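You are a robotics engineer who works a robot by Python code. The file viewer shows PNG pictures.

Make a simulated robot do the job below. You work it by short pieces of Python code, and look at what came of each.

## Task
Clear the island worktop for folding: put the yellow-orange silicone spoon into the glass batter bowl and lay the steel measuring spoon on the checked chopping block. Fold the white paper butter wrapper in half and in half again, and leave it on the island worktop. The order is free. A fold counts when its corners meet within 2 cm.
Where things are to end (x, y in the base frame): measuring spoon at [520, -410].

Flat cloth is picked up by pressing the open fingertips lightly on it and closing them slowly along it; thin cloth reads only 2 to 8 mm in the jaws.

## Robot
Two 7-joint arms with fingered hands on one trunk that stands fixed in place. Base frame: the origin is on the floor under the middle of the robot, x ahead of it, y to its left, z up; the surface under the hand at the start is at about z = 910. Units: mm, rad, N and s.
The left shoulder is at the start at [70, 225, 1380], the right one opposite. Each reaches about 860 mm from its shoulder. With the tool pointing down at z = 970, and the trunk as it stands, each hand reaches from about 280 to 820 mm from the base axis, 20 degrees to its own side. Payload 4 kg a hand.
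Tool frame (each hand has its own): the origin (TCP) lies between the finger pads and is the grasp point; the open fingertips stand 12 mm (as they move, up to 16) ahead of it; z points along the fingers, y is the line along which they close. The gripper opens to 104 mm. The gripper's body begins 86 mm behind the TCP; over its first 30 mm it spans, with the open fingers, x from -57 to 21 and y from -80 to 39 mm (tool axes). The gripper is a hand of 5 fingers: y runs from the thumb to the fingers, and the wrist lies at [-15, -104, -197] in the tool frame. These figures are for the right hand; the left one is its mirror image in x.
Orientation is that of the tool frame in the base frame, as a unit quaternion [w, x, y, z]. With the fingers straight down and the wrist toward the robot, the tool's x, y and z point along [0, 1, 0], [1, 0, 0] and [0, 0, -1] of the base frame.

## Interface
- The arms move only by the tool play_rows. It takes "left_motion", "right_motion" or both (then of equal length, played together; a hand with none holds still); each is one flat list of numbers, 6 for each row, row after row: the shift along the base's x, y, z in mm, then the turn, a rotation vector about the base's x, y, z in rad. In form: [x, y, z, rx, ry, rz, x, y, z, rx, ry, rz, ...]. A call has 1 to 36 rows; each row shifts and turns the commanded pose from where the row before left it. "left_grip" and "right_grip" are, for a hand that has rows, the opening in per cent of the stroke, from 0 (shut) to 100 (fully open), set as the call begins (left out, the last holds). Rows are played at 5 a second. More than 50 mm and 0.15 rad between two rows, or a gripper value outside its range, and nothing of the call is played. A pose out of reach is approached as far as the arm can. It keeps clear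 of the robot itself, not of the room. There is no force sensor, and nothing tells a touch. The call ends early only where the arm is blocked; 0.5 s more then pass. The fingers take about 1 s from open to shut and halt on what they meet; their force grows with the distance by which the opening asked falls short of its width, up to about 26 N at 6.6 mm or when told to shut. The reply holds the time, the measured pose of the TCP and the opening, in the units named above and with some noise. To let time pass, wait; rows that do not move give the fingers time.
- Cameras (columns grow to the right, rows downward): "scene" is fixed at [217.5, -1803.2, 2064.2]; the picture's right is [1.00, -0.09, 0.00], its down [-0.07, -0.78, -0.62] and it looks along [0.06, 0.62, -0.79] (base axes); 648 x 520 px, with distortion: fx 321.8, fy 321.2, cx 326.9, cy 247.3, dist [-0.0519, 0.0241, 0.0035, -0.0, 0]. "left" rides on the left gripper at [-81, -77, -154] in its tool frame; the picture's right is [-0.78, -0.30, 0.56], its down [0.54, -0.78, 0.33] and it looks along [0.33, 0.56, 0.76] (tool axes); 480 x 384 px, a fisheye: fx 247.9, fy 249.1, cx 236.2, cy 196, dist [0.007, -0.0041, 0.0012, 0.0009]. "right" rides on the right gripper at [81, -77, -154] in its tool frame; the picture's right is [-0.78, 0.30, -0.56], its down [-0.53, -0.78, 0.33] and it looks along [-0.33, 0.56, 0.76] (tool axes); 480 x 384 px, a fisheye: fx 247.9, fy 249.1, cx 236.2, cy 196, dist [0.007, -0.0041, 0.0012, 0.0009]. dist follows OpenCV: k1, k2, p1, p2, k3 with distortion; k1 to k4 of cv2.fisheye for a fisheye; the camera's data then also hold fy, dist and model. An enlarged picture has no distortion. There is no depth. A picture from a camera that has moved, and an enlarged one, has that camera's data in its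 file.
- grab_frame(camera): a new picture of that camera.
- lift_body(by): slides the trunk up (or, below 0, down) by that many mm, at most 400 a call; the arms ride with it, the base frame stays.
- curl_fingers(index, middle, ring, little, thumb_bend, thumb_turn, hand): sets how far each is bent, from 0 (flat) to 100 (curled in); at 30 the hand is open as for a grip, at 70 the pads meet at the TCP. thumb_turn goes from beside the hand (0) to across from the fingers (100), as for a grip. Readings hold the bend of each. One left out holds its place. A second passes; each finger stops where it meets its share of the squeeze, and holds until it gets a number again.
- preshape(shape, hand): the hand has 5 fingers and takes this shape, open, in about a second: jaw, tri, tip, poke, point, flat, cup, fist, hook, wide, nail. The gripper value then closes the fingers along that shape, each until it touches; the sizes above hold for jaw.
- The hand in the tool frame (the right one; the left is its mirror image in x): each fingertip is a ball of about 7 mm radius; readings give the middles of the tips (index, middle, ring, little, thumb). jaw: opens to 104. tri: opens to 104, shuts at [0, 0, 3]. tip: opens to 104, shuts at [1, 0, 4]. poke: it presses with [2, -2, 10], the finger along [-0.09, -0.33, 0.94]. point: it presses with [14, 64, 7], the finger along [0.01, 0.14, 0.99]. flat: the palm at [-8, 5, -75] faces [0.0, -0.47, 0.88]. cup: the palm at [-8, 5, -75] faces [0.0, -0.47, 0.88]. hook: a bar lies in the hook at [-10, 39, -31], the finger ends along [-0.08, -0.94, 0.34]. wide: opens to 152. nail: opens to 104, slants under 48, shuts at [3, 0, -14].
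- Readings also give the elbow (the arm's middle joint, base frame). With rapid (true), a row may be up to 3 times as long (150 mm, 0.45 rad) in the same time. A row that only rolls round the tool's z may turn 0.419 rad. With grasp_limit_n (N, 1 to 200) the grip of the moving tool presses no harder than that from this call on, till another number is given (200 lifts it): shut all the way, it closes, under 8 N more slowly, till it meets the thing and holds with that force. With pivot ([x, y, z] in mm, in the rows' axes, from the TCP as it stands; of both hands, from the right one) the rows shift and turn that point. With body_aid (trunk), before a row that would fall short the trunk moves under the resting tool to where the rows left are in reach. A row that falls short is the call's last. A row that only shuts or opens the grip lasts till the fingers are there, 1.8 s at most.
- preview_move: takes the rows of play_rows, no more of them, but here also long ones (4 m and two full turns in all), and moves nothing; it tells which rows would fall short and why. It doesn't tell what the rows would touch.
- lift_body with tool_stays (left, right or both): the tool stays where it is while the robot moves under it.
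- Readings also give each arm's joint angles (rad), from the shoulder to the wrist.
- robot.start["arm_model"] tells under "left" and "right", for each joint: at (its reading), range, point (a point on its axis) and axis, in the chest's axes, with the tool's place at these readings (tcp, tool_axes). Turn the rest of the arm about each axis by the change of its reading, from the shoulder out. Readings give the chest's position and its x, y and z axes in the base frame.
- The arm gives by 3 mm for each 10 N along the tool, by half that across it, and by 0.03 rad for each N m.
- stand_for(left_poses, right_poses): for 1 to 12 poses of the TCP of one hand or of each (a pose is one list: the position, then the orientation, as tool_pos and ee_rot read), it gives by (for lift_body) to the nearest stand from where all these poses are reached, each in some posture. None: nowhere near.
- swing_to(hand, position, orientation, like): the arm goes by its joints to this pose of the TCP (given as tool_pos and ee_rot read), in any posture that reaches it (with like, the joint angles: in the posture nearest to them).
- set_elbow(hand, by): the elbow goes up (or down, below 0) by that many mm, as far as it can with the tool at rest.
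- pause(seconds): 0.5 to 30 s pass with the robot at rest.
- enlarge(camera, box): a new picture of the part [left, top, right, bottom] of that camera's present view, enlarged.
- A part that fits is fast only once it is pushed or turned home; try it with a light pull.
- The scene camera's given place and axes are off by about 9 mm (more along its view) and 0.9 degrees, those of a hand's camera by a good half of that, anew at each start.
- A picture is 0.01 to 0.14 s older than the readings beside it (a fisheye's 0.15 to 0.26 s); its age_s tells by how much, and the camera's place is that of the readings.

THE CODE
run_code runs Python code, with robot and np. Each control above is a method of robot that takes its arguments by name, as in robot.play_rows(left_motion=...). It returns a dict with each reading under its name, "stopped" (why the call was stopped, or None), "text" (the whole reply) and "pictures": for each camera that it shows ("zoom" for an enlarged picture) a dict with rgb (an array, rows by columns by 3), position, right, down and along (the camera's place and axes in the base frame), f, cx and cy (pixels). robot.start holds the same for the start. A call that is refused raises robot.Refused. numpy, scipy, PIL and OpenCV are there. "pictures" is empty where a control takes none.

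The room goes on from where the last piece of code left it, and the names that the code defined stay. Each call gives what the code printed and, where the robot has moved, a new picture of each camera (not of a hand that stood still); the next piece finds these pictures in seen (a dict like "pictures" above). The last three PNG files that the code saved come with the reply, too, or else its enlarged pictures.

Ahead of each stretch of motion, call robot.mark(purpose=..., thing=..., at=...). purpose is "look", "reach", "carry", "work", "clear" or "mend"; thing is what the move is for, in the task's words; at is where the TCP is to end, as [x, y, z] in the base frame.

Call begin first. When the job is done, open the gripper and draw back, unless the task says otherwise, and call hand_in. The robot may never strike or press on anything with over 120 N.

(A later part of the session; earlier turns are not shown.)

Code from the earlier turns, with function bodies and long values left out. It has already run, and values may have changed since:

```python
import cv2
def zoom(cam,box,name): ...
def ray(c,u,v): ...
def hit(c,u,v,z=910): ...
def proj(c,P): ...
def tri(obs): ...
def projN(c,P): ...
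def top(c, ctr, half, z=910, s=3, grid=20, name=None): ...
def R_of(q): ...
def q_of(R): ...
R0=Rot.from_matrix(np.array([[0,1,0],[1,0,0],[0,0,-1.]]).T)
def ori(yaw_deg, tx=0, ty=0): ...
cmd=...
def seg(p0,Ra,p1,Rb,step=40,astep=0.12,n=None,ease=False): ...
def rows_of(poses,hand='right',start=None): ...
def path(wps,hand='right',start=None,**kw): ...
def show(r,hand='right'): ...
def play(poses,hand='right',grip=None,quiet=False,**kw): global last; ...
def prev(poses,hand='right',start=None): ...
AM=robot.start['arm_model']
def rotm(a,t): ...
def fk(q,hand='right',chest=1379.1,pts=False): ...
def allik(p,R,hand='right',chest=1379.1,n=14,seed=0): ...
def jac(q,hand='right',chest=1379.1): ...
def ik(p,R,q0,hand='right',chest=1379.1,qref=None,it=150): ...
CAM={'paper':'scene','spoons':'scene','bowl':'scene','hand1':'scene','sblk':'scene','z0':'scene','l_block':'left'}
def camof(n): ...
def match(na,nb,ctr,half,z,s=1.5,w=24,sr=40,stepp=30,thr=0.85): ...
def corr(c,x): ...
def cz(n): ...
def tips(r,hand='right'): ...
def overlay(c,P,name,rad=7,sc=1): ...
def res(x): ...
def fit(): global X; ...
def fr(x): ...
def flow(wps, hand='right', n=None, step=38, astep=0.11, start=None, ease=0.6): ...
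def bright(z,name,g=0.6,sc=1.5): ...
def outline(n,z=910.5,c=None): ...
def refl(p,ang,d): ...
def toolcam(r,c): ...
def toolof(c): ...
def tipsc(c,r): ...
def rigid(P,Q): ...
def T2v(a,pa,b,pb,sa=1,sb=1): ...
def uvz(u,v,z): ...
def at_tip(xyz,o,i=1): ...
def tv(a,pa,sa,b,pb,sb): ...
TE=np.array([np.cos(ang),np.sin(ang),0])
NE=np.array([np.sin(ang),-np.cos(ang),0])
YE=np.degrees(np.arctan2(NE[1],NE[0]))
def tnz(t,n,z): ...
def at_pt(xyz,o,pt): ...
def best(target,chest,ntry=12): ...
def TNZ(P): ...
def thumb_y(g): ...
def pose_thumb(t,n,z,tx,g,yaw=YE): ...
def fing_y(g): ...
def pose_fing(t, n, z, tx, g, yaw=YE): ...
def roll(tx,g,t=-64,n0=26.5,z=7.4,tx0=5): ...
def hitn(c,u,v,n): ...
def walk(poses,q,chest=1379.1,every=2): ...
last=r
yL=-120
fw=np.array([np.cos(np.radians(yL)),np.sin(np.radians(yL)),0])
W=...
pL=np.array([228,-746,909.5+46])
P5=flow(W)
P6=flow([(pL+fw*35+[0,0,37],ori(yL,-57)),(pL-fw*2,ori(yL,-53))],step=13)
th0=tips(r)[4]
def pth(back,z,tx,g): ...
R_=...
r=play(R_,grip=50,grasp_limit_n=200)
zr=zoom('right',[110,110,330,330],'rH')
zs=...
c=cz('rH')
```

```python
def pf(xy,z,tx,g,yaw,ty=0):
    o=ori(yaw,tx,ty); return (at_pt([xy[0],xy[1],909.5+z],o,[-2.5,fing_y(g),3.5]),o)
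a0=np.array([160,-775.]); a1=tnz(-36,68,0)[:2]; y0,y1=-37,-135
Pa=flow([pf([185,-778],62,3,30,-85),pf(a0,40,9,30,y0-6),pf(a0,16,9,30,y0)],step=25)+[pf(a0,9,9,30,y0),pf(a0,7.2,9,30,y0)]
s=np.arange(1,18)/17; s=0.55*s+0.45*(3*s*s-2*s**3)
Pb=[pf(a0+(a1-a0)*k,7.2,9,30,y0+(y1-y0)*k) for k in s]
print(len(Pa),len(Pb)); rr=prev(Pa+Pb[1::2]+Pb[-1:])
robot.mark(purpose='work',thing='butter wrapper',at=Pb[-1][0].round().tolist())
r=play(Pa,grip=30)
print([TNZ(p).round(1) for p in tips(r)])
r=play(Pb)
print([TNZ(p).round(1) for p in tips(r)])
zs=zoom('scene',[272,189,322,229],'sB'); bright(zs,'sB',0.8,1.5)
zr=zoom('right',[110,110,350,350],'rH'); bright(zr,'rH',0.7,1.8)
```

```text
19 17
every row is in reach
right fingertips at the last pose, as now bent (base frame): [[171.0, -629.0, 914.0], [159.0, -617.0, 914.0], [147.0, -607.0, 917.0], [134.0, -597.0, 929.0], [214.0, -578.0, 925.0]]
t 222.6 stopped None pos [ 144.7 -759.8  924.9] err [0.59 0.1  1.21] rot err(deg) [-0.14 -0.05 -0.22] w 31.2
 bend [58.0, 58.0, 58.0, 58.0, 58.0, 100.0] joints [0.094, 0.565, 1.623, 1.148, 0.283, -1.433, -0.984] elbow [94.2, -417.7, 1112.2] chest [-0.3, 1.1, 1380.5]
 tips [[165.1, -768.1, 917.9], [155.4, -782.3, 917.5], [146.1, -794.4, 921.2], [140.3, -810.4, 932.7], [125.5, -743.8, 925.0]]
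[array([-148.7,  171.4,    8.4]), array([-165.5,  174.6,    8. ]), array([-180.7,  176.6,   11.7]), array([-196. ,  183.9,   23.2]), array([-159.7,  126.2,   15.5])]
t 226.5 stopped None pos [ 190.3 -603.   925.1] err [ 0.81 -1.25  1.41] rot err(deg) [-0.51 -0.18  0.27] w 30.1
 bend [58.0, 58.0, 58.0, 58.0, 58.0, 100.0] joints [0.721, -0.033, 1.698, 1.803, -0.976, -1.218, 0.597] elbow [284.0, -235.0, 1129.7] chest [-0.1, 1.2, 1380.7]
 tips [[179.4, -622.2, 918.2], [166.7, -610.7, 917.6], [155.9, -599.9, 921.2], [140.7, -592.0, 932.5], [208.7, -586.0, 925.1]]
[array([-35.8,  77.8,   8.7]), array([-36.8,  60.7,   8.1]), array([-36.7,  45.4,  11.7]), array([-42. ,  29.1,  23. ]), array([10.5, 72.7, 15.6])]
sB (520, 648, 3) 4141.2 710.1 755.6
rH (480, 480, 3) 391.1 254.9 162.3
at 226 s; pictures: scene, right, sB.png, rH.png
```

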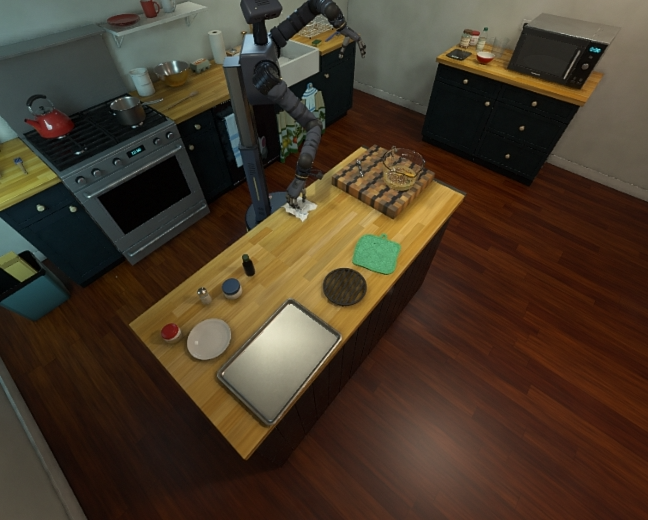

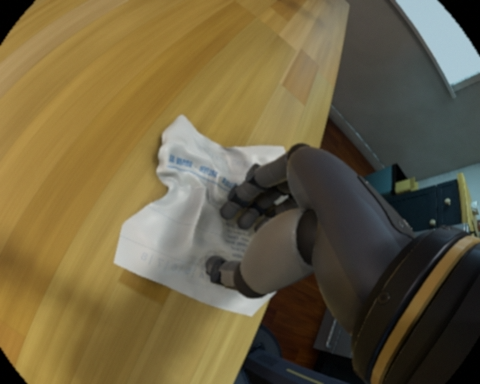

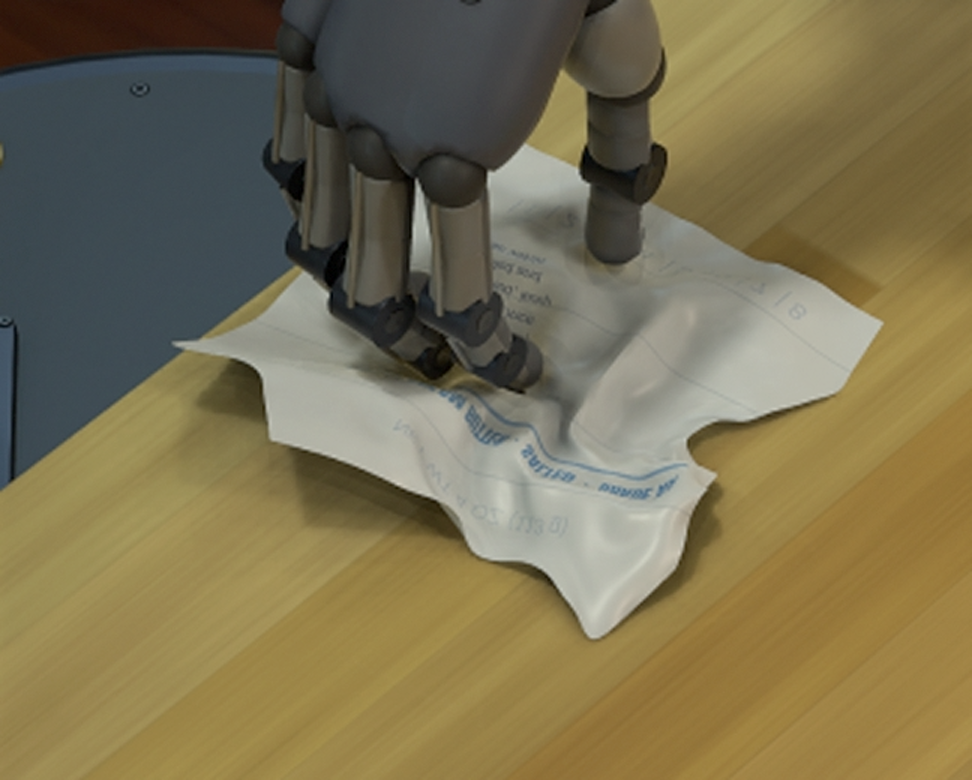

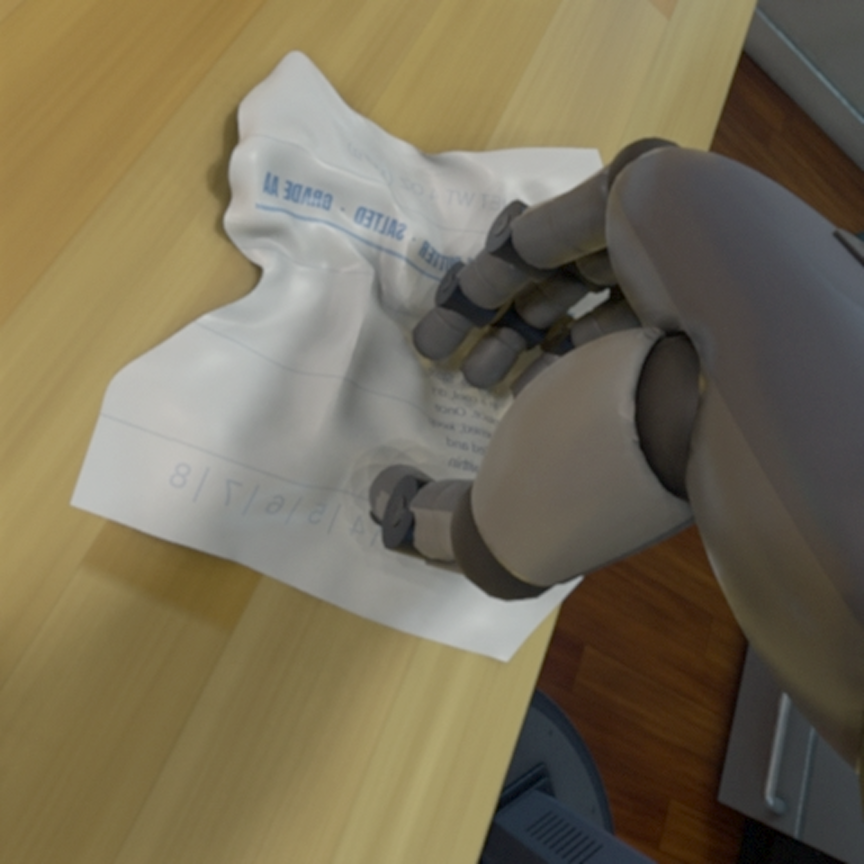

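```python
M={}
for nm,a,b in [('N',(271,439),(597,149)),('A',(596,639),(297,51)),('F',(883,321),(70,506)),('E',(838,393),(112,378)),('D',(688,440),(262,272)),('dot1',(516,436),(411,241)),('dot2',(585,484),(342,210)),('8',(796,312),(179,476))]:
    P,e=tv('sB',a,1.5,'rH',b,1.8); M[nm]=TNZ(P); print(nm,TNZ(P).round(),round(e,1))
c=cz('rH')
for nm,a,zs in [('I',(508,661),(2,8,14)),('bar45',(336,520),(2,8))]:
    print(nm,[TNZ(hit(c,a[0]/1.8,a[1]/1.8,909.5+z)).round() for z in zs])
```

```text
N [-112.   63.   29.] 0.6
A [-92. 154.   1.] 0.9
F [ 42. 135.  -1.] 0.7
E [ 14. 143.  -1.] 0.3
D [-27. 127.   4.] 0.1
dot1 [-58.  96.   9.] 0.4
dot2 [-56. 118.   4.] 0.0
8 [ 27. 118.   3.] 0.7
I [array([31., 13.,  2.]), array([32., 17.,  8.]), array([32., 21., 14.])]
bar45 [array([19., 78.,  2.]), array([20., 80.,  8.])]
at 226 s; pictures: none, as the robot has not moved
```

```python
Pb=[pf(a1,7.2,9,30,y) for y in (-140,-145,-147)]
stn=tnz(-66,113,0)[:2]
Pc=[pf(a1,z,9,30,-147) for z in (12,26)]
Pc+=flow([pf(a1*0.85+stn*0.15,56,8,34,-135),pf(a1*0.4+stn*0.6,62,6,37,-90),pf(stn,48,5,37,YE)],start=Pc[-1],step=25)
print(len(Pb+Pc))
r=play(Pb+Pc[:2],quiet=True)
r=play(Pc[2:],grip=37)
print([TNZ(p).round(1) for p in tips(r)])
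zs=zoom('scene',[276,192,322,229],'sB'); bright(zs,'sB',0.8,1.5)
zr=zoom('right',[70,130,300,360],'rH'); bright(zr,'rH',0.7,2)
```

```text
25
t 232.2 stopped None pos [ 166.8 -648.6  961.8] err [ 0.5  -0.24 -1.47] rot err(deg) [-0.16 -0.02  0.05] w 37.9
 bend [55.0, 55.0, 55.0, 56.0, 56.0, 100.0] joints [0.243, 0.19, 1.653, 1.805, 0.175, -1.614, -0.874] elbow [143.7, -308.0, 1070.9] chest [0.9, -1.1, 1379.7]
 tips [[189.5, -662.9, 956.1], [177.1, -675.1, 955.9], [166.9, -686.8, 959.3], [156.8, -699.3, 971.2], [147.4, -629.2, 960.8]]
[array([-57.3, 113.8,  46.6]), array([-74.7, 113.8,  46.4]), array([-90.1, 114.9,  49.8]), array([-106.1,  116.6,   61.7]), array([-63.4,  60.3,  51.3])]
sB (520, 648, 3) 4475.1 713.1 774.6
rH (480, 480, 3) 375.8 363.4 121.7
at 232 s; pictures: scene, right, sB.png, rH.png
```

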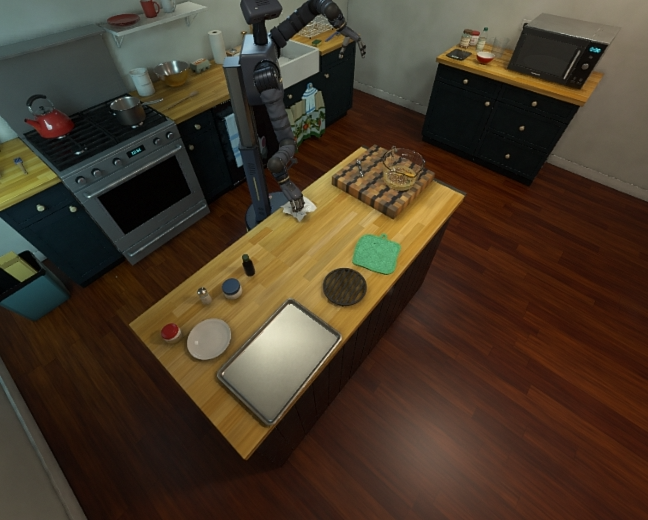

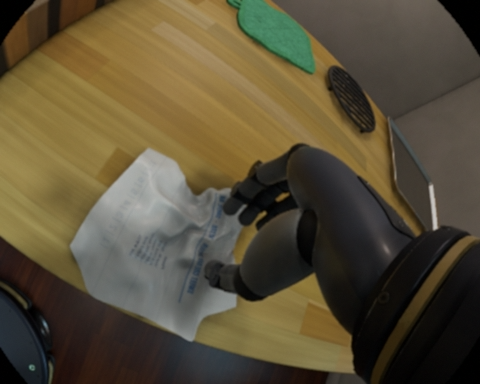

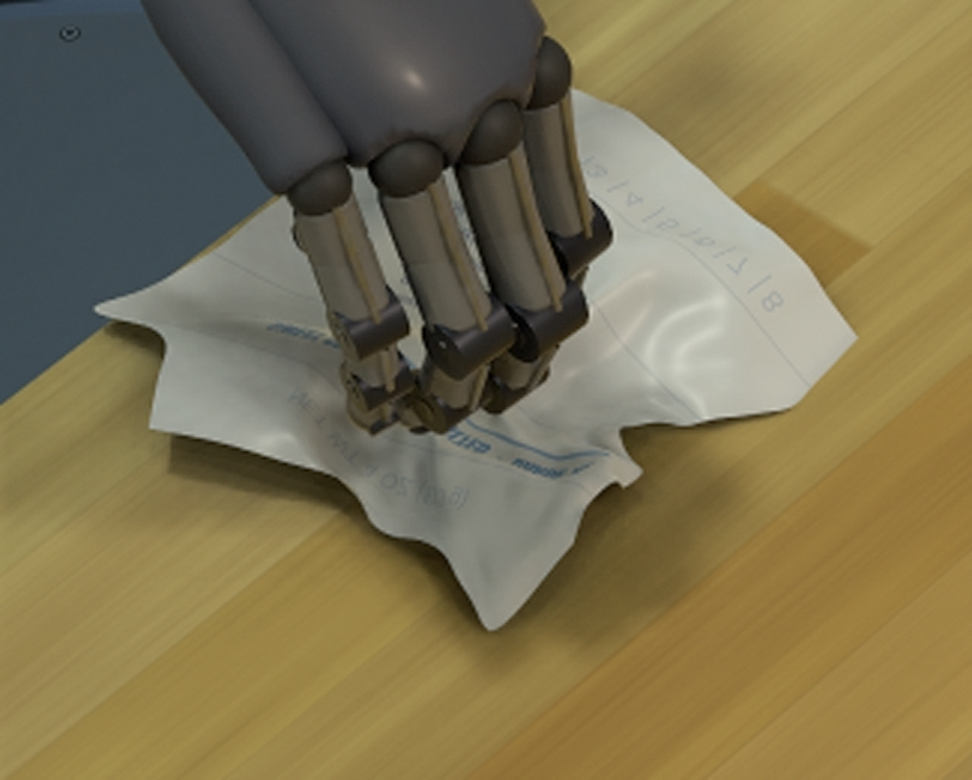

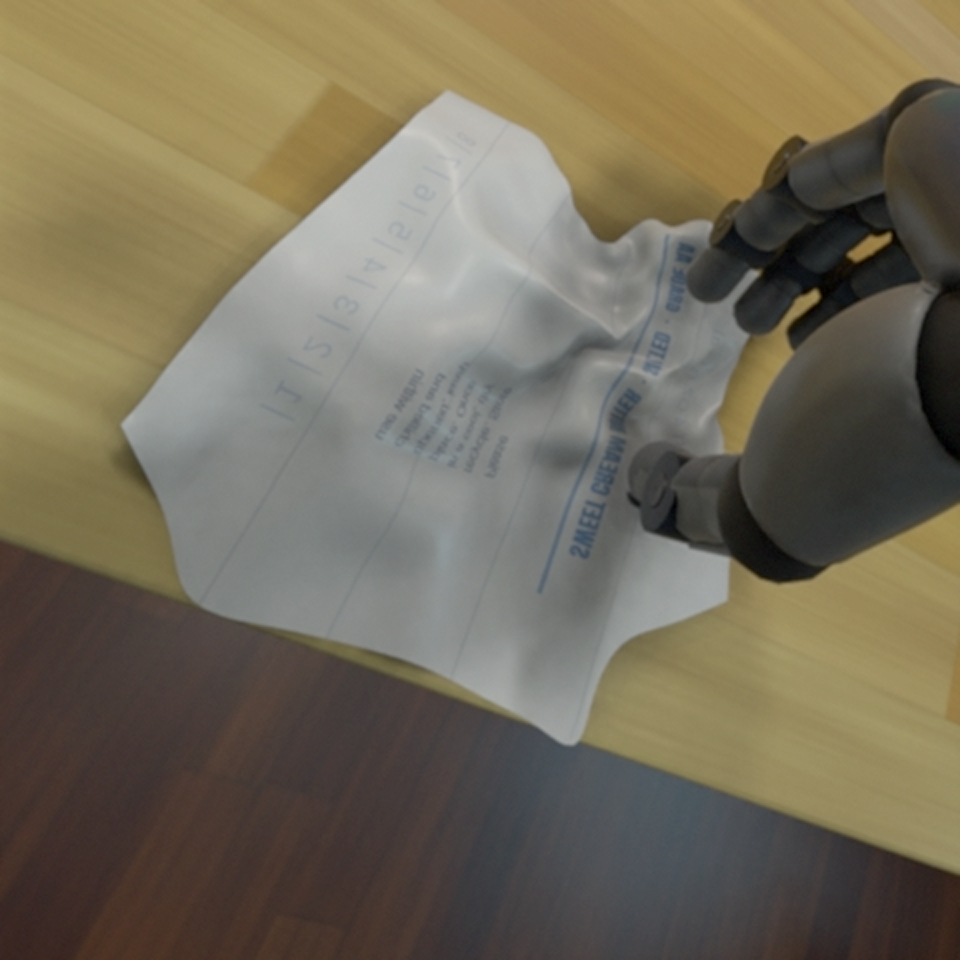

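```python
M={}
for nm,a,b in [('N',(150,429),(727,600)),('L',(95,308),(570,744)),('F',(858,337),(447,91)),('E',(790,408),(540,135)),('D',(620,430),(610,242)),('dot2',(501,461),(668,321)),('8',(771,302),(467,139)),('4',(630,197),(375,266)),('bar45',(654,215),(387,248))]:
    P,e=tv('sB',a,1.5,'rH',b,2); M[nm]=TNZ(P); print(nm,TNZ(P).round(),round(e,1))
c=cz('rH')
for nm,a,zs in [('I',(121,427),(2,8,14)),('dot1',(641,382),(2,8)),('SWEET',(580,550),(2,8))]:
    print(nm,[TNZ(hit(c,a[0]/2,a[1]/2,909.5+z)).round() for z in zs])
c=cz('sB')
for nm,a,zs in [('A',(492,631),(14,20)),('A shadow',(490,675),(0,)),('V2end',(435,547),(5,12)),('valley',(380,532),(1,5)),('V1end',(340,480),(15,22)),('B',(575,540),(25,32))]:
    print(nm,[TNZ(hit(c,a[0]/1.5,a[1]/1.5,909.5+z)).round() for z in zs])
```

```text
N [-117.   46.   15.] 0.1
L [-91.   0.   7.] 0.1
F [ 26. 143.  -1.] 0.2
E [ -4. 148.   0.] 0.2
D [-39. 126.   7.] 0.6
dot2 [-67. 113.   9.] 0.2
8 [ 13. 127.  10.] 0.3
4 [14. 80. 16.] 0.1
bar45 [15. 87. 13.] 0.5
I [array([38., 25.,  2.]), array([37., 25.,  8.]), array([37., 25., 14.])]
dot1 [array([-69.,  94.,   2.]), array([-67.,  92.,   8.])]
SWEET [array([-74.,  43.,   2.]), array([-71.,  42.,   8.])]
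A [array([-112.,  152.,   14.]), array([-115.,  156.,   20.])]
A shadow [array([-113.,  151.,    0.])]
V2end [array([-95., 117.,   5.]), array([-99., 122.,  12.])]
valley [array([-97., 101.,   1.]), array([-100.,  104.,    5.])]
V1end [array([-100.,   92.,   15.]), array([-104.,   97.,   22.])]
B [array([-85., 155.,  25.]), array([-90., 160.,  32.])]
at 232 s; pictures: none, as the robot has not moved
```

```python
def pfe(t,n,z,tx,g,yaw=YE,ty=5): return pf(tnz(t,n,0)[:2],z,tx,g,yaw,ty)
T0=-68.5
Pd=[pfe(T0,n,z,5,37,YE+y) for n,z,y in [(117,35,1.5),(119,21,3),(120,10,3.4),(120,7.3,3.4)]]
s=np.arange(1,10)/9; s=0.4*s+0.6*(3*s*s-2*s**3)
Pd+=[pfe(T0+4*k,120-93.5*k,7.3,5,37,YE+3.4*(1-k)) for k in s]
def roll(tx,g,t=-64.5,n0=26.5,z=7.4,tx0=5): return pfe(t,n0+7.5*np.radians(tx-tx0),z,tx,g)
Pr=[roll(a,g) for a,g in [(-2,37),(-9,37),(-16,37),(-23,32),(-30,32),(-36,32),(-41,25),(-45,25)]]
rr=prev(Pd+Pr)
q=walk(Pd+Pr,np.array(last['right_joint angles']),every=3)
```

```text
every row is in reach
right fingertips at the last pose, as now bent (base frame): [[127.0, -598.0, 921.0], [116.0, -611.0, 919.0], [104.0, -622.0, 922.0], [87.0, -629.0, 930.0], [96.0, -576.0, 883.0]]
[ 168. -656.  925.] [ 0.22  0.24  1.7   1.62  0.25 -1.58 -0.94] 0.0 elb [ 137. -322. 1070.] wr [  82. -622. 1129.] cam [ 166. -564. 1092.] n [-165, 9, 27]
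[ 158. -645.  923.] [ 0.21  0.2   1.73  1.66  0.27 -1.59 -0.95] 0.0 elb [ 134. -311. 1067.] wr [  72. -610. 1126.] cam [ 157. -553. 1089.] n [-175, -6, 12]
[ 133. -616.  923.] [ 0.19  0.13  1.78  1.77  0.31 -1.62 -0.96] 0.0 elb [ 126. -286. 1059.] wr [  48. -579. 1126.] cam [ 134. -524. 1089.] n [-198, -45, -23]
[ 110. -591.  923.] [ 0.17  0.06  1.84  1.86  0.35 -1.65 -0.98] 0.0 elb [ 120. -264. 1055.] wr [  26. -552. 1126.] cam [ 113. -499. 1089.] n [-218, -80, -56]
[ 104. -584.  916.] [ 0.18 -0.03  1.99  1.86  0.62 -1.54 -1.15] 0.0 elb [ 121. -235. 1053.] wr [ -12. -512. 1093.] cam [  81. -465. 1063.] n [-238, -135, -102]
[ 105. -585.  908.] [ 0.2  -0.07  2.18  1.71  1.04 -1.46 -1.47] 0.0 elb [ 125. -219. 1053.] wr [ -50. -474. 1025.] cam [  50. -434. 1009.] n [-246, -188, -147]
[ 108. -588.  905.] [ 0.2  -0.04  2.28  1.52  1.31 -1.51 -1.71] 0.0 elb [ 123. -227. 1053.] wr [ -64. -460.  970.] cam [  38. -421.  964.] n [-242, -208, -164]
at 232 s; pictures: scene
```

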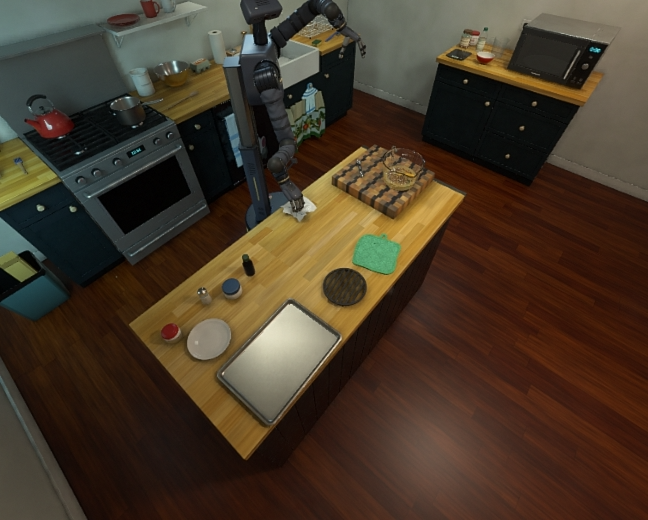

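```python
robot.mark(purpose='work',thing='butter wrapper',at=Pd[-1][0].round().tolist())
r=play(Pd)
print([TNZ(p).round(1) for p in tips(r)])
zs=zoom('scene',[266,183,312,220],'sB'); bright(zs,'sB',0.8,1.5)
zr=zoom('right',[50,110,310,370],'rH'); bright(zr,'rH',0.7,2)
```

```text
t 235.3 stopped None pos [ 107.2 -587.6  924.3] err [ 0.96 -1.48  1.52] rot err(deg) [-0.7  -0.09  0.31] w 38.8
 bend [55.0, 55.0, 55.0, 56.0, 55.0, 100.0] joints [0.154, 0.047, 1.843, 1.871, 0.37, -1.648, -0.981] elbow [116.8, -261.1, 1053.8] chest [-0.2, 1.5, 1380.2]
 tips [[130.2, -601.7, 919.2], [117.8, -613.9, 917.7], [107.5, -625.6, 919.9], [96.6, -638.6, 930.4], [87.9, -568.1, 923.1]]
[array([-56.3,  28.6,   9.7]), array([-73.6,  28.5,   8.2]), array([-89.2,  29.6,  10.4]), array([-106.1,   31.2,   20.9]), array([-62.6, -25. ,  13.6])]
sB (520, 648, 3) 4464.9 851.9 899.5
rH (480, 480, 3) 307.0 366.0 138.7
at 235 s; pictures: scene, right, sB.png, rH.png
```

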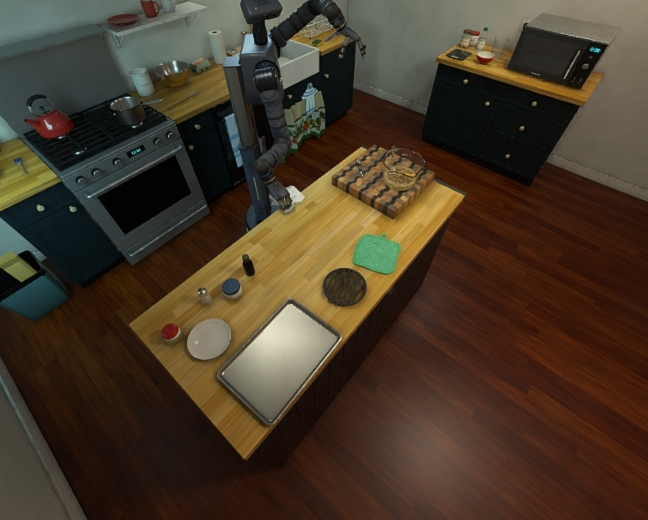

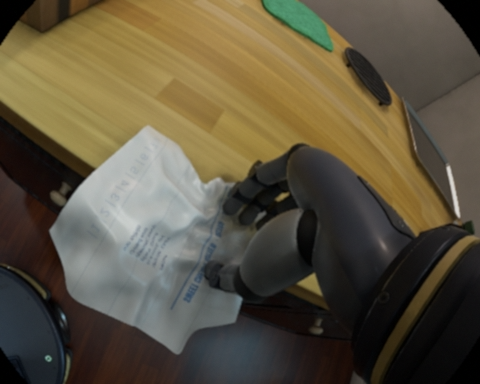

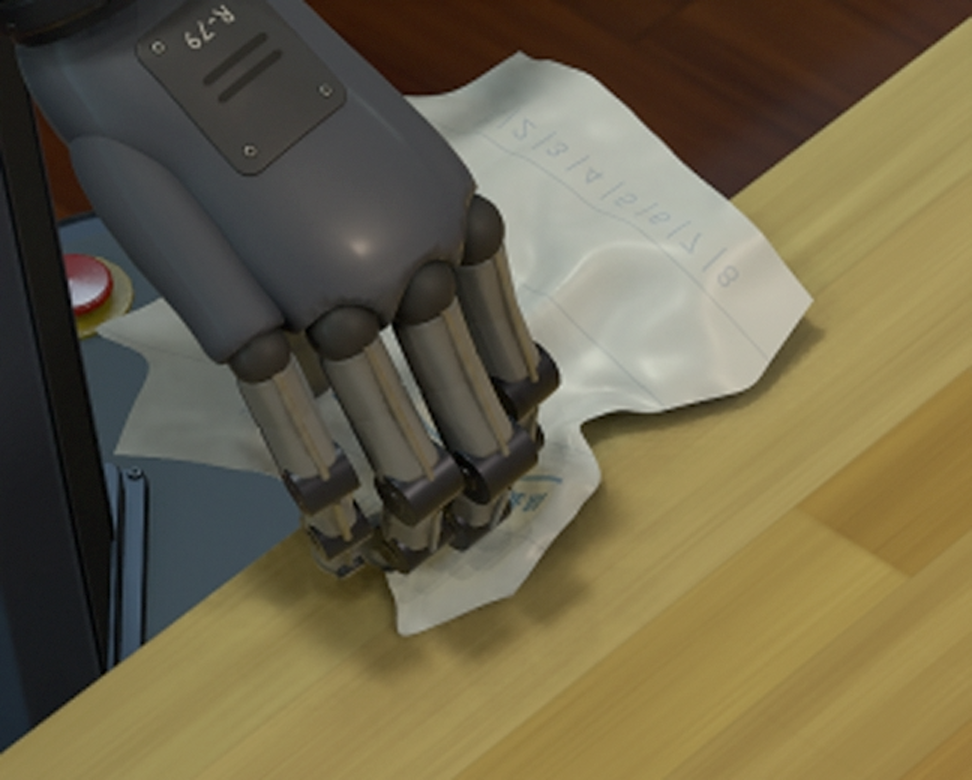

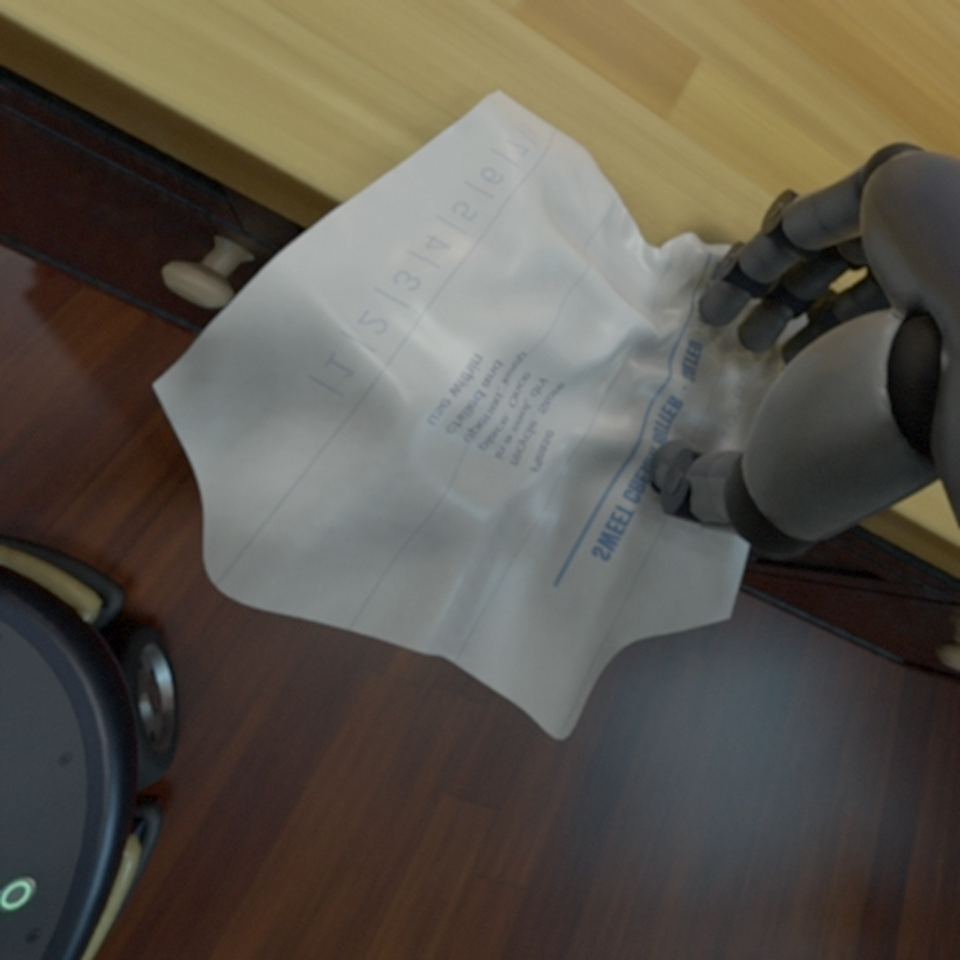

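```python
M={}
for nm,a,b in [('N',(113,452),(730,618)),('L',(97,330),(561,739)),('F',(813,300),(499,90)),('I',(520,51),(152,385)),('D',(581,428),(660,247)),('4',(593,176),(436,246)),('bar45',(610,189),(449,229))]:
    P,e=tv('sB',a,1.5,'rH',b,2); M[nm]=TNZ(P); print(nm,TNZ(P).round(),round(e,1))
c=cz('rH')
for nm,a,zs in [('dot1',(684,389),(0,6))]:
    print(nm,[TNZ(hit(c,a[0]/2,a[1]/2,909.5+z)).round() for z in zs])
c=cz('sB')
for nm,a,zs in [('A',(405,635),(14,20)),('A shadow',(390,680),(0,))]:
    print(nm,[TNZ(hit(c,a[0]/1.5,a[1]/1.5,909.5+z)).round() for z in zs])
```

```text
N [-104.  -54.   -2.] 1.0
L [-71. -96. -10.] 0.8
F [36. 52. 12.] 0.8
I [ 49. -60.  23.] 0.8
D [-31.  37.   9.] 0.9
4 [21. -8. 29.] 0.5
bar45 [21. -2. 28.] 0.6
dot1 [array([-60.,   2.,   0.]), array([-58.,  -0.,   6.])]
A [array([-113.,   57.,   14.]), array([-117.,   62.,   20.])]
A shadow [array([-117.,   54.,    0.])]
at 235 s; pictures: none, as the robot has not moved
```

```python
robot.mark(purpose='work',thing='butter wrapper',at=roll(-45,25)[0].round().tolist())
r=play([roll(a,37) for a in (-1,-8,-15,-20)],quiet=True)
r=play([roll(a,31) for a in (-27,-34)],grip=31,grasp_limit_n=6,quiet=True)
r=play([roll(a,26) for a in (-40,-45)],grip=26)
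print([TNZ(p).round(1) for p in tips(r)])
zs=zoom('scene',[266,183,312,220],'sB'); bright(zs,'sB',0.8,1.5)
zr=zoom('right',[60,110,320,370],'rH'); bright(zr,'rH',0.6,2)
```

```text
t 238.7 stopped None pos [ 106.8 -586.   906.6] err [-0.95  1.64  1.59] rot err(deg) [-0.22  0.03 -0.29] w 23.4
 bend [60.0, 59.0, 62.0, 64.0, 62.0, 100.0] joints [0.237, -0.01, 2.335, 1.525, 1.265, -1.56, -1.726] elbow [133.6, -237.9, 1057.5] chest [-0.7, 1.7, 1379.7]
 tips [[123.3, -593.4, 918.2], [112.0, -606.5, 916.8], [97.4, -615.4, 918.3], [80.0, -621.0, 925.1], [99.6, -577.9, 892.7]]
[array([-55.3,  17.9,   8.7]), array([-72.5,  19.2,   7.3]), array([-89.2,  15.2,   8.8]), array([-105.5,    6.9,   15.6]), array([-61.2,  -9.8, -16.8])]
sB (520, 648, 3) 4464.9 851.9 899.5
rH (480, 480, 3) 316.7 345.1 139.6
at 239 s; pictures: scene, right, sB.png, rH.png
```

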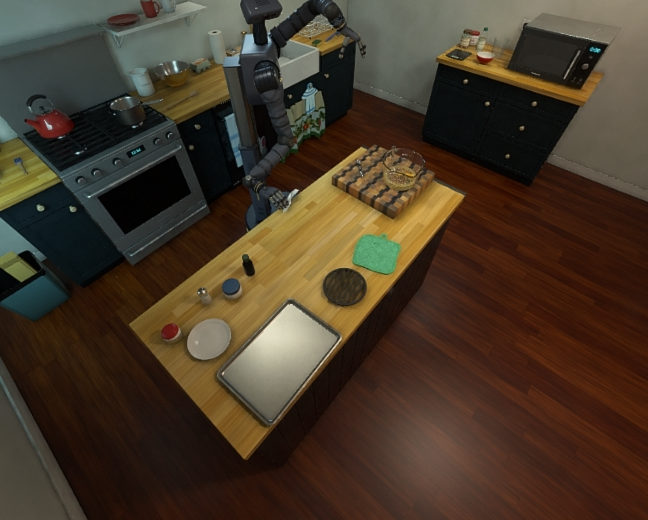

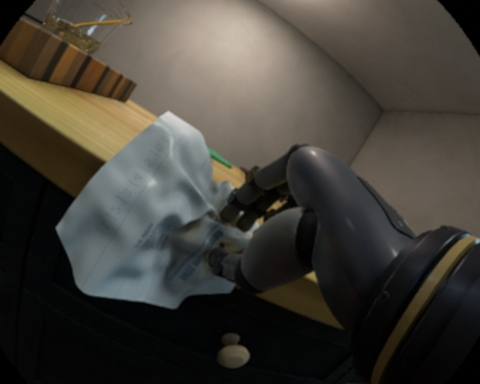

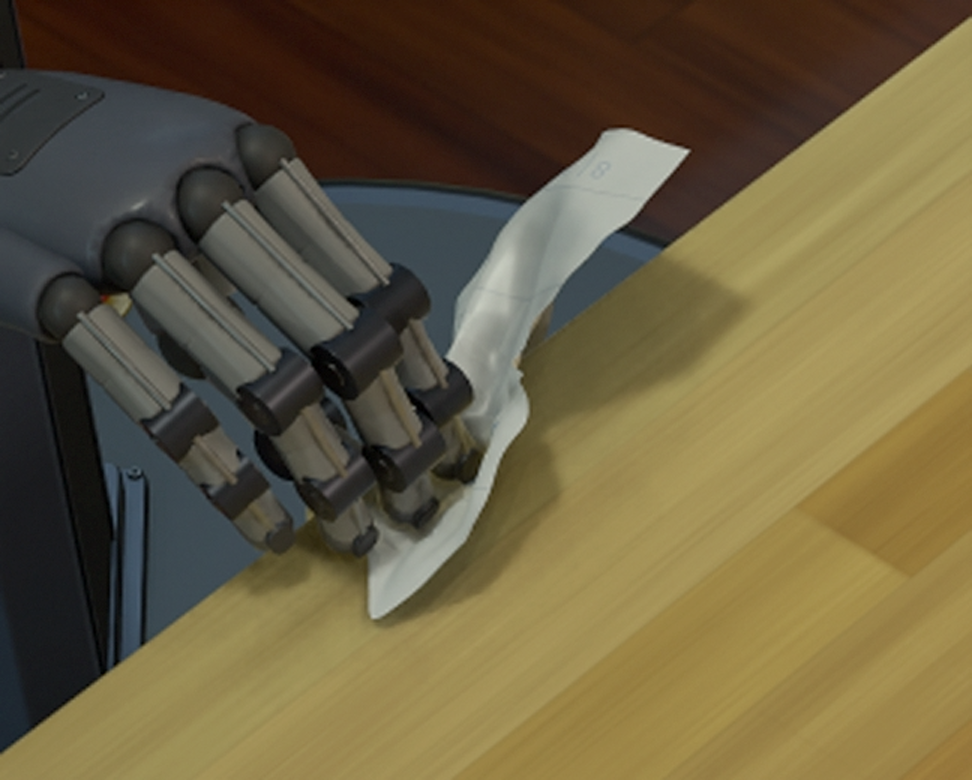

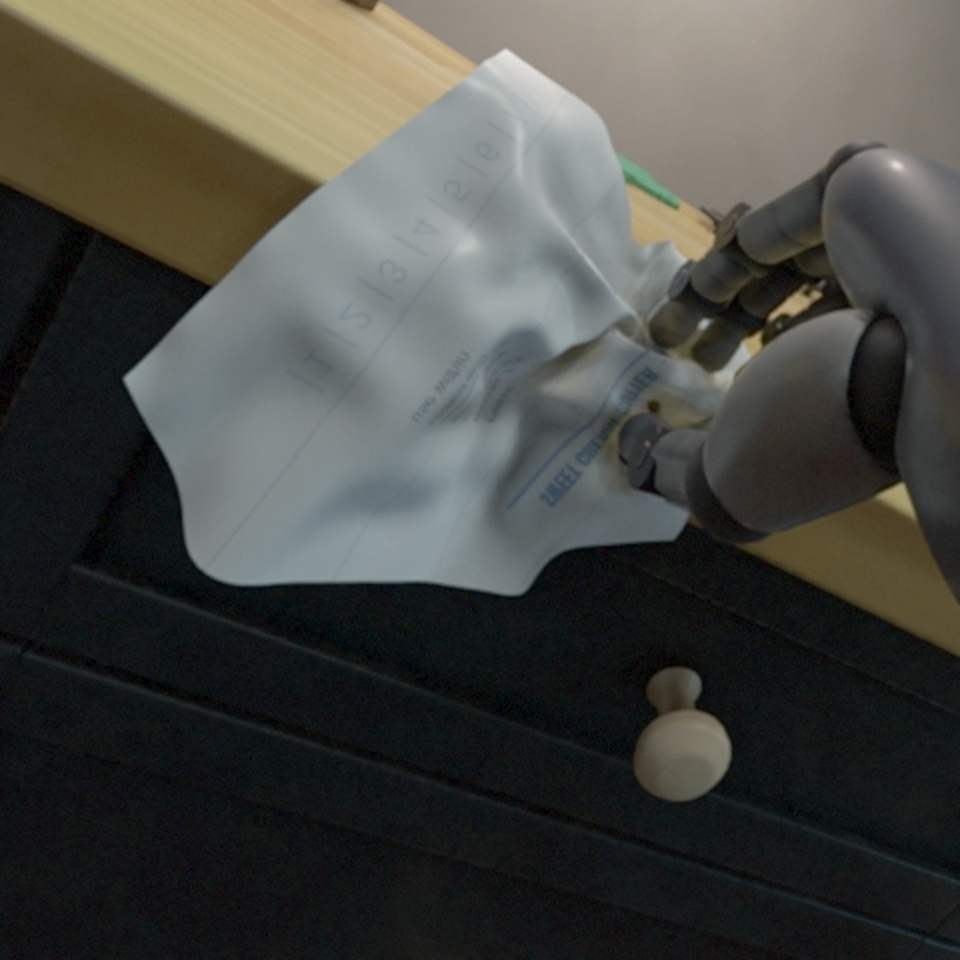

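```python
for nm,a,b in [('F',(690,150),(505,49)),('8',(598,171),(530,108)),('D',(521,372),(638,246))]:
    P,e=tv('sB',a,1.5,'rH',b,2); print(nm,TNZ(P).round(),round(e,1))
# knobs, from earlier frames
c=cz('rH')
for nm,a in [('knob',(682,755)),('knob top',(682,710)),('knob root',(675,685)),('L',(520,595)),('I',(124,378)),('J',(215,580)),('bar45',(442,205))]:
    print(nm,[TNZ(hitn(c,a[0]/2,a[1]/2,n)).round() for n in (15,0,-15,-30,-45)])
print(cmd.keys(), R0.as_matrix().round())
def oriL(tx,sp,yaw=YE): return ori(yaw,tx,-sp)
for tL in (200,260,300,350):
    for sp in (30,40):
        o=oriL(-45,sp); p=tnz(tL,2,-3)
        rr=robot.stand_for(left_poses=[list(p)+list(q_of(o))]); print(tL,sp,'wrist',(p+o.apply([15,-104,-197])).round(),rr['text'][:60])
```

```text
F [26. 23. 52.] 0.0
8 [11.  5. 43.] 0.7
D [-37.  23.  24.] 0.4
knob [array([-161.,   15., -140.]), array([-149.,   -0., -124.]), array([-136.,  -15., -108.]), array([-123.,  -30.,  -92.]), array([-110.,  -45.,  -76.])]
knob top [array([-148.,   15., -120.]), array([-137.,   -0., -106.]), array([-125.,  -15.,  -92.]), array([-113.,  -30.,  -78.]), array([-102.,  -45.,  -63.])]
knob root [array([-139.,   15., -111.]), array([-128.,   -0.,  -98.]), array([-117.,  -15.,  -84.]), array([-106.,  -30.,  -71.]), array([-95., -45., -57.])]
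L [array([ -68.,   15., -101.]), array([-62.,  -0., -88.]), array([-57., -15., -76.]), array([-52., -30., -63.]), array([-47., -45., -50.])]
I [array([ 68.,  15., -86.]), array([ 62.,   0., -74.]), array([ 57., -15., -63.]), array([ 51., -30., -51.]), array([ 45., -45., -40.])]
J [array([  20.,   15., -139.]), array([  18.,    0., -124.]), array([  16.,  -15., -108.]), array([ 14., -30., -92.]), array([ 12., -45., -76.])]
bar45 [array([18., 15.,  6.]), array([16., -0., 10.]), array([ 15., -15.,  14.]), array([ 13., -30.,  18.]), array([ 11., -45.,  22.])]
dict_keys(['right', 'left']) [[ 0.  1.  0.]
 [ 1.  0.  0.]
 [ 0.  0. -1.]]
200 30 wrist [ 240. -190.  948.] by: -500.0
200 40 wrist [ 269. -182.  933.] by: -200.0
260 30 wrist [ 282. -147.  948.] by: -200.0
260 40 wrist [ 312. -140.  933.] by: -200.0
300 30 wrist [ 311. -119.  948.] by: -200.0
300 40 wrist [ 340. -112.  933.] by: -200.0
350 30 wrist [346. -84. 948.] by: -200.0
350 40 wrist [376. -76. 933.] by: -200.0
at 239 s; pictures: scene
```

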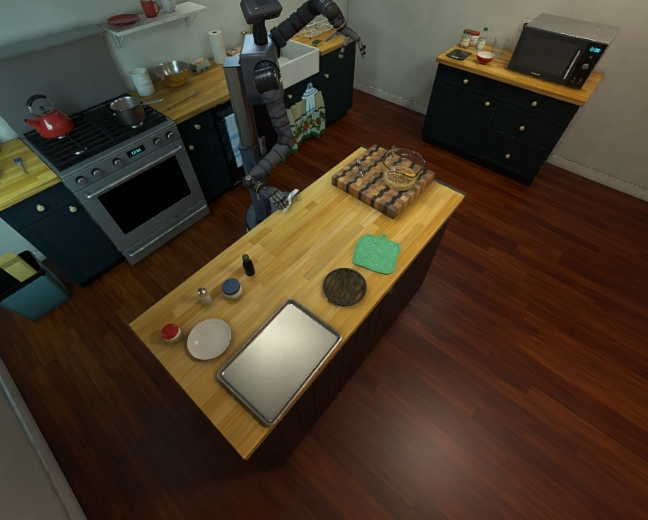

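```python
qL0=np.array(last['left_joint angles']); rgL=np.array(AM['left']['range'])
def solsL(p,o,chest,n=10):
    rng=np.random.default_rng(1); out=[]
    for k in range(n):
        q=np.array([0.5,-0.1,-1.2,0.9,0,0,0])+rng.normal(size=7)*[0.4,0.2,0.8,0.3,1.5,0.6,1.5]
        q=np.clip(q,rgL[:,0],rgL[:,1])
        q,e=ik(p,o,q,hand='left',chest=chest,it=80)
        m=np.minimum(q-rgL[:,0],rgL[:,1]-q).min()
        out.append((round(e,1),-m,q))
    out.sort(key=lambda a:(a[0]>1,a[1] if a[0]<=1 else a[0])); return out[0]
for ch in (1380,1280,1200):
  for tL in (260,320,400):
    for tx,sp in ((-45,35),(-35,35)):
        o=oriL(tx,sp); p=tnz(tL,2,-3)
        e,m,q=solsL(p,o,ch,6); Pj=fk(q,'left',ch,True)[2]
        print(ch,tL,tx,sp,'err',e,'margin',round(-m,2),q.round(2),'elb',Pj[3].round(),'wr',Pj[5].round())
```

```text
1380 260 -45 35 err 0.0 margin 0.09 [ 0.49 -0.31 -1.6   0.68  0.64  0.48  0.37] elb [ 214.  106. 1108.] wr [ 297. -143.  941.]
1380 260 -35 35 err 0.0 margin 0.14 [ 0.52 -0.27 -1.58  0.84  0.84  0.22  0.26] elb [ 226.  119. 1109.] wr [ 303. -149.  972.]
1380 320 -45 35 err 0.0 margin 0.2 [ 0.58 -0.2  -1.63  0.76  0.64  0.5   0.47] elb [ 243.  141. 1111.] wr [ 339. -100.  941.]
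1380 320 -35 35 err 0.0 margin 0.24 [ 0.63 -0.16 -1.65  0.9   0.83  0.26  0.41] elb [ 260.  153. 1119.] wr [ 346. -106.  972.]
1380 400 -45 35 err 0.0 margin 0.29 [ 0.75 -0.11 -1.85  0.75  0.86  0.62  0.54] elb [ 288.  170. 1138.] wr [396. -44. 941.]
1380 400 -35 35 err 0.0 margin 0.33 [ 0.55 -0.07 -1.29  0.9  -0.39  0.31  1.37] elb [ 247.  184. 1104.] wr [402. -50. 972.]
1280 260 -45 35 err 0.0 margin 0.24 [ 0.44 -0.16 -1.36  1.21  1.    0.08 -0.18] elb [210. 152. 990.] wr [ 297. -143.  941.]
1280 260 -35 35 err 0.0 margin 0.24 [ 0.8  -0.17 -1.76  1.28  2.36  0.32 -0.96] elb [ 297.  151. 1052.] wr [ 303. -149.  972.]
1280 320 -45 35 err 0.0 margin 0.36 [ 0.6  -0.04 -1.47  1.25  1.05  0.15 -0.03] elb [ 256.  191. 1009.] wr [ 339. -100.  941.]
1280 320 -35 35 err 0.0 margin 0.35 [ 0.62 -0.05 -1.43  1.32  0.1  -0.12  1.01] elb [ 263.  190. 1014.] wr [ 346. -106.  972.]
1280 400 -45 35 err 0.0 margin 0.48 [ 0.81  0.08 -1.64  1.25  1.04  0.29  0.25] elb [ 308.  233. 1051.] wr [396. -44. 941.]
1280 400 -35 35 err 0.0 margin 0.49 [ 0.78  0.09 -1.51  1.32  1.77  0.01 -0.46] elb [ 304.  235. 1046.] wr [402. -50. 972.]
1200 260 -45 35 err 0.0 margin 0.28 [ 0.82 -0.12 -1.68  1.46  2.32  0.39 -1.05] elb [307. 166. 977.] wr [ 297. -143.  941.]
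1200 260 -35 35 err 0.0 margin 0.22 [ 0.48 -0.18 -1.26  1.5   0.27 -0.43  0.64] elb [224. 147. 918.] wr [ 303. -149.  972.]
1200 320 -45 35 err 0.0 margin 0.41 [ 0.87  0.   -1.65  1.5   2.23  0.3  -0.91] elb [322. 206. 987.] wr [ 340. -100.  941.]
1200 320 -35 35 err 0.0 margin 0.36 [ 0.64 -0.04 -1.31  1.54  0.37 -0.36  0.75] elb [271. 193. 940.] wr [ 346. -106.  972.]
1200 400 -45 35 err 0.0 margin 0.55 [ 0.91  0.15 -1.59  1.5   1.83  0.18 -0.47] elb [330. 254. 998.] wr [396. -44. 941.]
1200 400 -35 35 err 0.0 margin 0.54 [ 0.88  0.14 -1.47  1.54  0.37 -0.19  1.04] elb [326. 250. 993.] wr [402. -50. 972.]
at 239 s; pictures: none, as the robot has not moved
```

```python
zs=zoom('scene',[290,140,370,204],'sE'); CAM['sE']='scene'; c=cz('sE')
im=c['rgb'].astype(float); lum=im[...,0]+im[...,1]
for t in (60,120,180,240,300,360,420,480,540):
    ns=np.arange(-12,12,0.25); uv=np.array([proj(c,tnz(t,n,0)) for n in ns])
    vals=cv2.remap(lum.astype('f4'),uv[:,0].astype('f4')[None],uv[:,1].astype('f4')[None],cv2.INTER_LINEAR)[0]
    half=(vals[:8].mean()+vals[-8:].mean())/2; k=np.argmax(vals>half); print(t,ns[k],vals[:8].mean().round(),vals[-8:].mean().round())
pR,oR=cmd['right']
S1=flow([(pR+TE*290,oR)],step=25)
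print(len(S1)); rr=prev(S1)
q=walk(S1,np.array(last['right_joint angles']),every=4)
print(cmd['left'])
oLw=oriL(-45,35); pLw=tnz(320,2,-3)
PL=flow([(np.array([440,-130,1200.]),oriL(-20,18,-25)),(pLw-oLw.apply([0,0,110]),oLw),(pLw,oLw)],hand='left')
print(len(PL)); rr=prev(PL,'left')
```

```text
sE (520, 648, 3) 2569.1 298.8 866.8
60 0.25 72.0 259.0
120 0.25 81.0 275.0
180 0.25 53.0 277.0
240 0.25 58.0 297.0
300 0.25 71.0 287.0
360 0.25 55.0 280.0
420 0.25 79.0 291.0
480 0.25 65.0 287.0
540 0.0 71.0 279.0
15
right hand would fall short: row 10, 11, 12, 13, 14, 15 (row 10: the arm would meet the robot's body; short by 19.0 mm and 0.0 rad; another posture of the arm reaches the last pose; with body_aid the robot looks for a place from which the rows are in reach)
right fingertips at the last pose, as now bent (base frame): [[329.0, -390.0, 915.0], [318.0, -403.0, 915.0], [304.0, -413.0, 915.0], [286.0, -418.0, 921.0], [306.0, -376.0, 890.0]]
[ 151. -544.  905.] [ 0.36 -0.14  2.34  1.66  1.26 -1.54 -1.76] 0.0 elb [ 173. -194. 1067.] wr [ -21. -417.  969.] cam [  81. -378.  964.] n [-230, -208, -165]
[ 220. -477.  905.] [ 0.55 -0.34  2.37  1.8   1.28 -1.49 -1.88] 0.0 elb [ 223. -129. 1102.] wr [  48. -349.  969.] cam [ 149. -310.  964.] n [-241, -208, -165]
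[ 284. -412.  905.] [ 0.82 -0.4   2.56  1.85  1.21 -1.55 -2.1 ] 0.2 elb [ 284. -106. 1157.] wr [ 112. -285.  969.] cam [ 214. -246.  964.] n [-215, -208, -164]
[ 314. -383.  905.] [ 0.91 -0.4   2.57  1.86  1.22 -1.52 -2.19] 43.0 elb [ 302. -106. 1177.] wr [ 148. -284.  975.] cam [ 250. -248.  969.] n [-202, -184, -138]
[array([ 503.2,  -29.2, 1401.6]), Rotation.from_matrix(array([[ 0.,  1.,  0.],
                            [ 1.,  0.,  0.],
                            [ 0.,  0., -1.]]))]
20
left hand would fall short: row 18 (row 18: the arm would meet the robot's body; short by 3.0 mm and 0.0 rad; the last pose is in reach with the trunk moved by -50.0 mm; with body_aid the robot looks for a place from which the rows are in reach)
left fingertips at the last pose, as now bent (base frame): [[402.0, -350.0, 948.0], [417.0, -346.0, 941.0], [432.0, -339.0, 937.0], [443.0, -317.0, 940.0], [348.0, -289.0, 863.0]]
at 239 s; pictures: scene, sE.png
```

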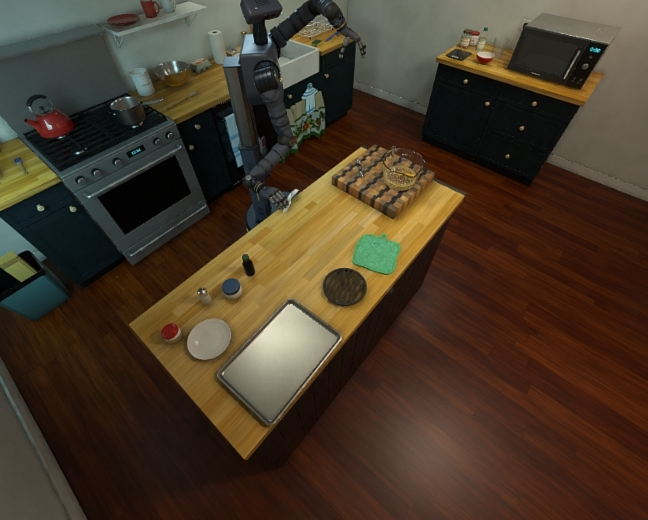

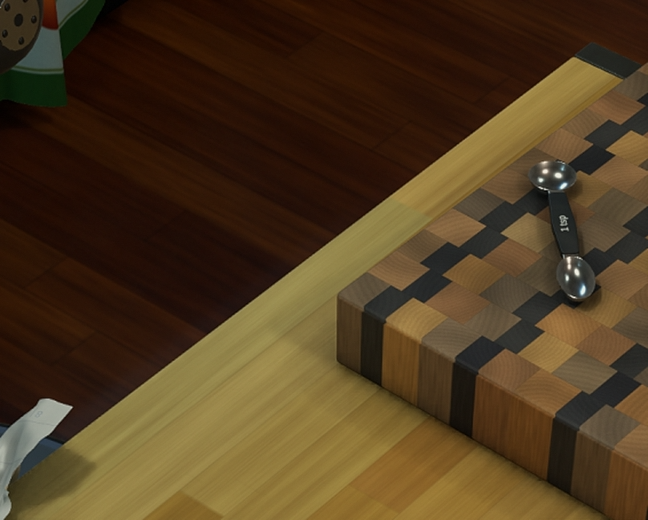

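```python
pR,oR=cmd['right']; dg=(NE*-1+[0,0,1])/2**.5
Pp=[(pR+dg*d,oR) for d in [0,0.8,2,3.5,5,6.5,8,9.5,11,12.5,14,15.5,17,19,21,23,24,24]]
robot.mark(purpose='work',thing='butter wrapper',at=Pp[-1][0].round().tolist())
r=play(Pp,grip=0,grasp_limit_n=4.5)
print([TNZ(p).round(1) for p in tips(r)])
zs=zoom('scene',[262,178,308,215],'sB'); bright(zs,'sB',0.8,1.5)
zr=zoom('right',[60,110,320,370],'rH'); bright(zr,'rH',0.6,2)
```

```text
t 242.9 stopped None pos [  95.8 -575.3  921.6] err [ 0.    0.29 -0.38] rot err(deg) [0.11 0.04 0.04] w 14.2
 bend [67.0, 66.0, 62.0, 69.0, 65.0, 100.0] joints [0.232, -0.04, 2.349, 1.604, 1.288, -1.592, -1.67] elbow [129.5, -224.6, 1055.7] chest [0.2, -0.8, 1379.3]
 tips [[107.7, -578.8, 928.4], [96.3, -591.4, 927.0], [86.6, -604.8, 933.2], [66.5, -607.8, 935.4], [93.4, -569.6, 912.8]]
[array([-56.1,  -3.5,  18.9]), array([-73.1,  -2.5,  17.5]), array([-89.4,   0.1,  23.7]), array([-105.8,  -12. ,   25.9]), array([-59.8, -20.1,   3.3])]
sB (520, 648, 3) 4464.9 908.1 970.0
rH (480, 480, 3) 316.7 345.1 139.6
at 243 s; pictures: scene, right, sB.png, rH.png
```

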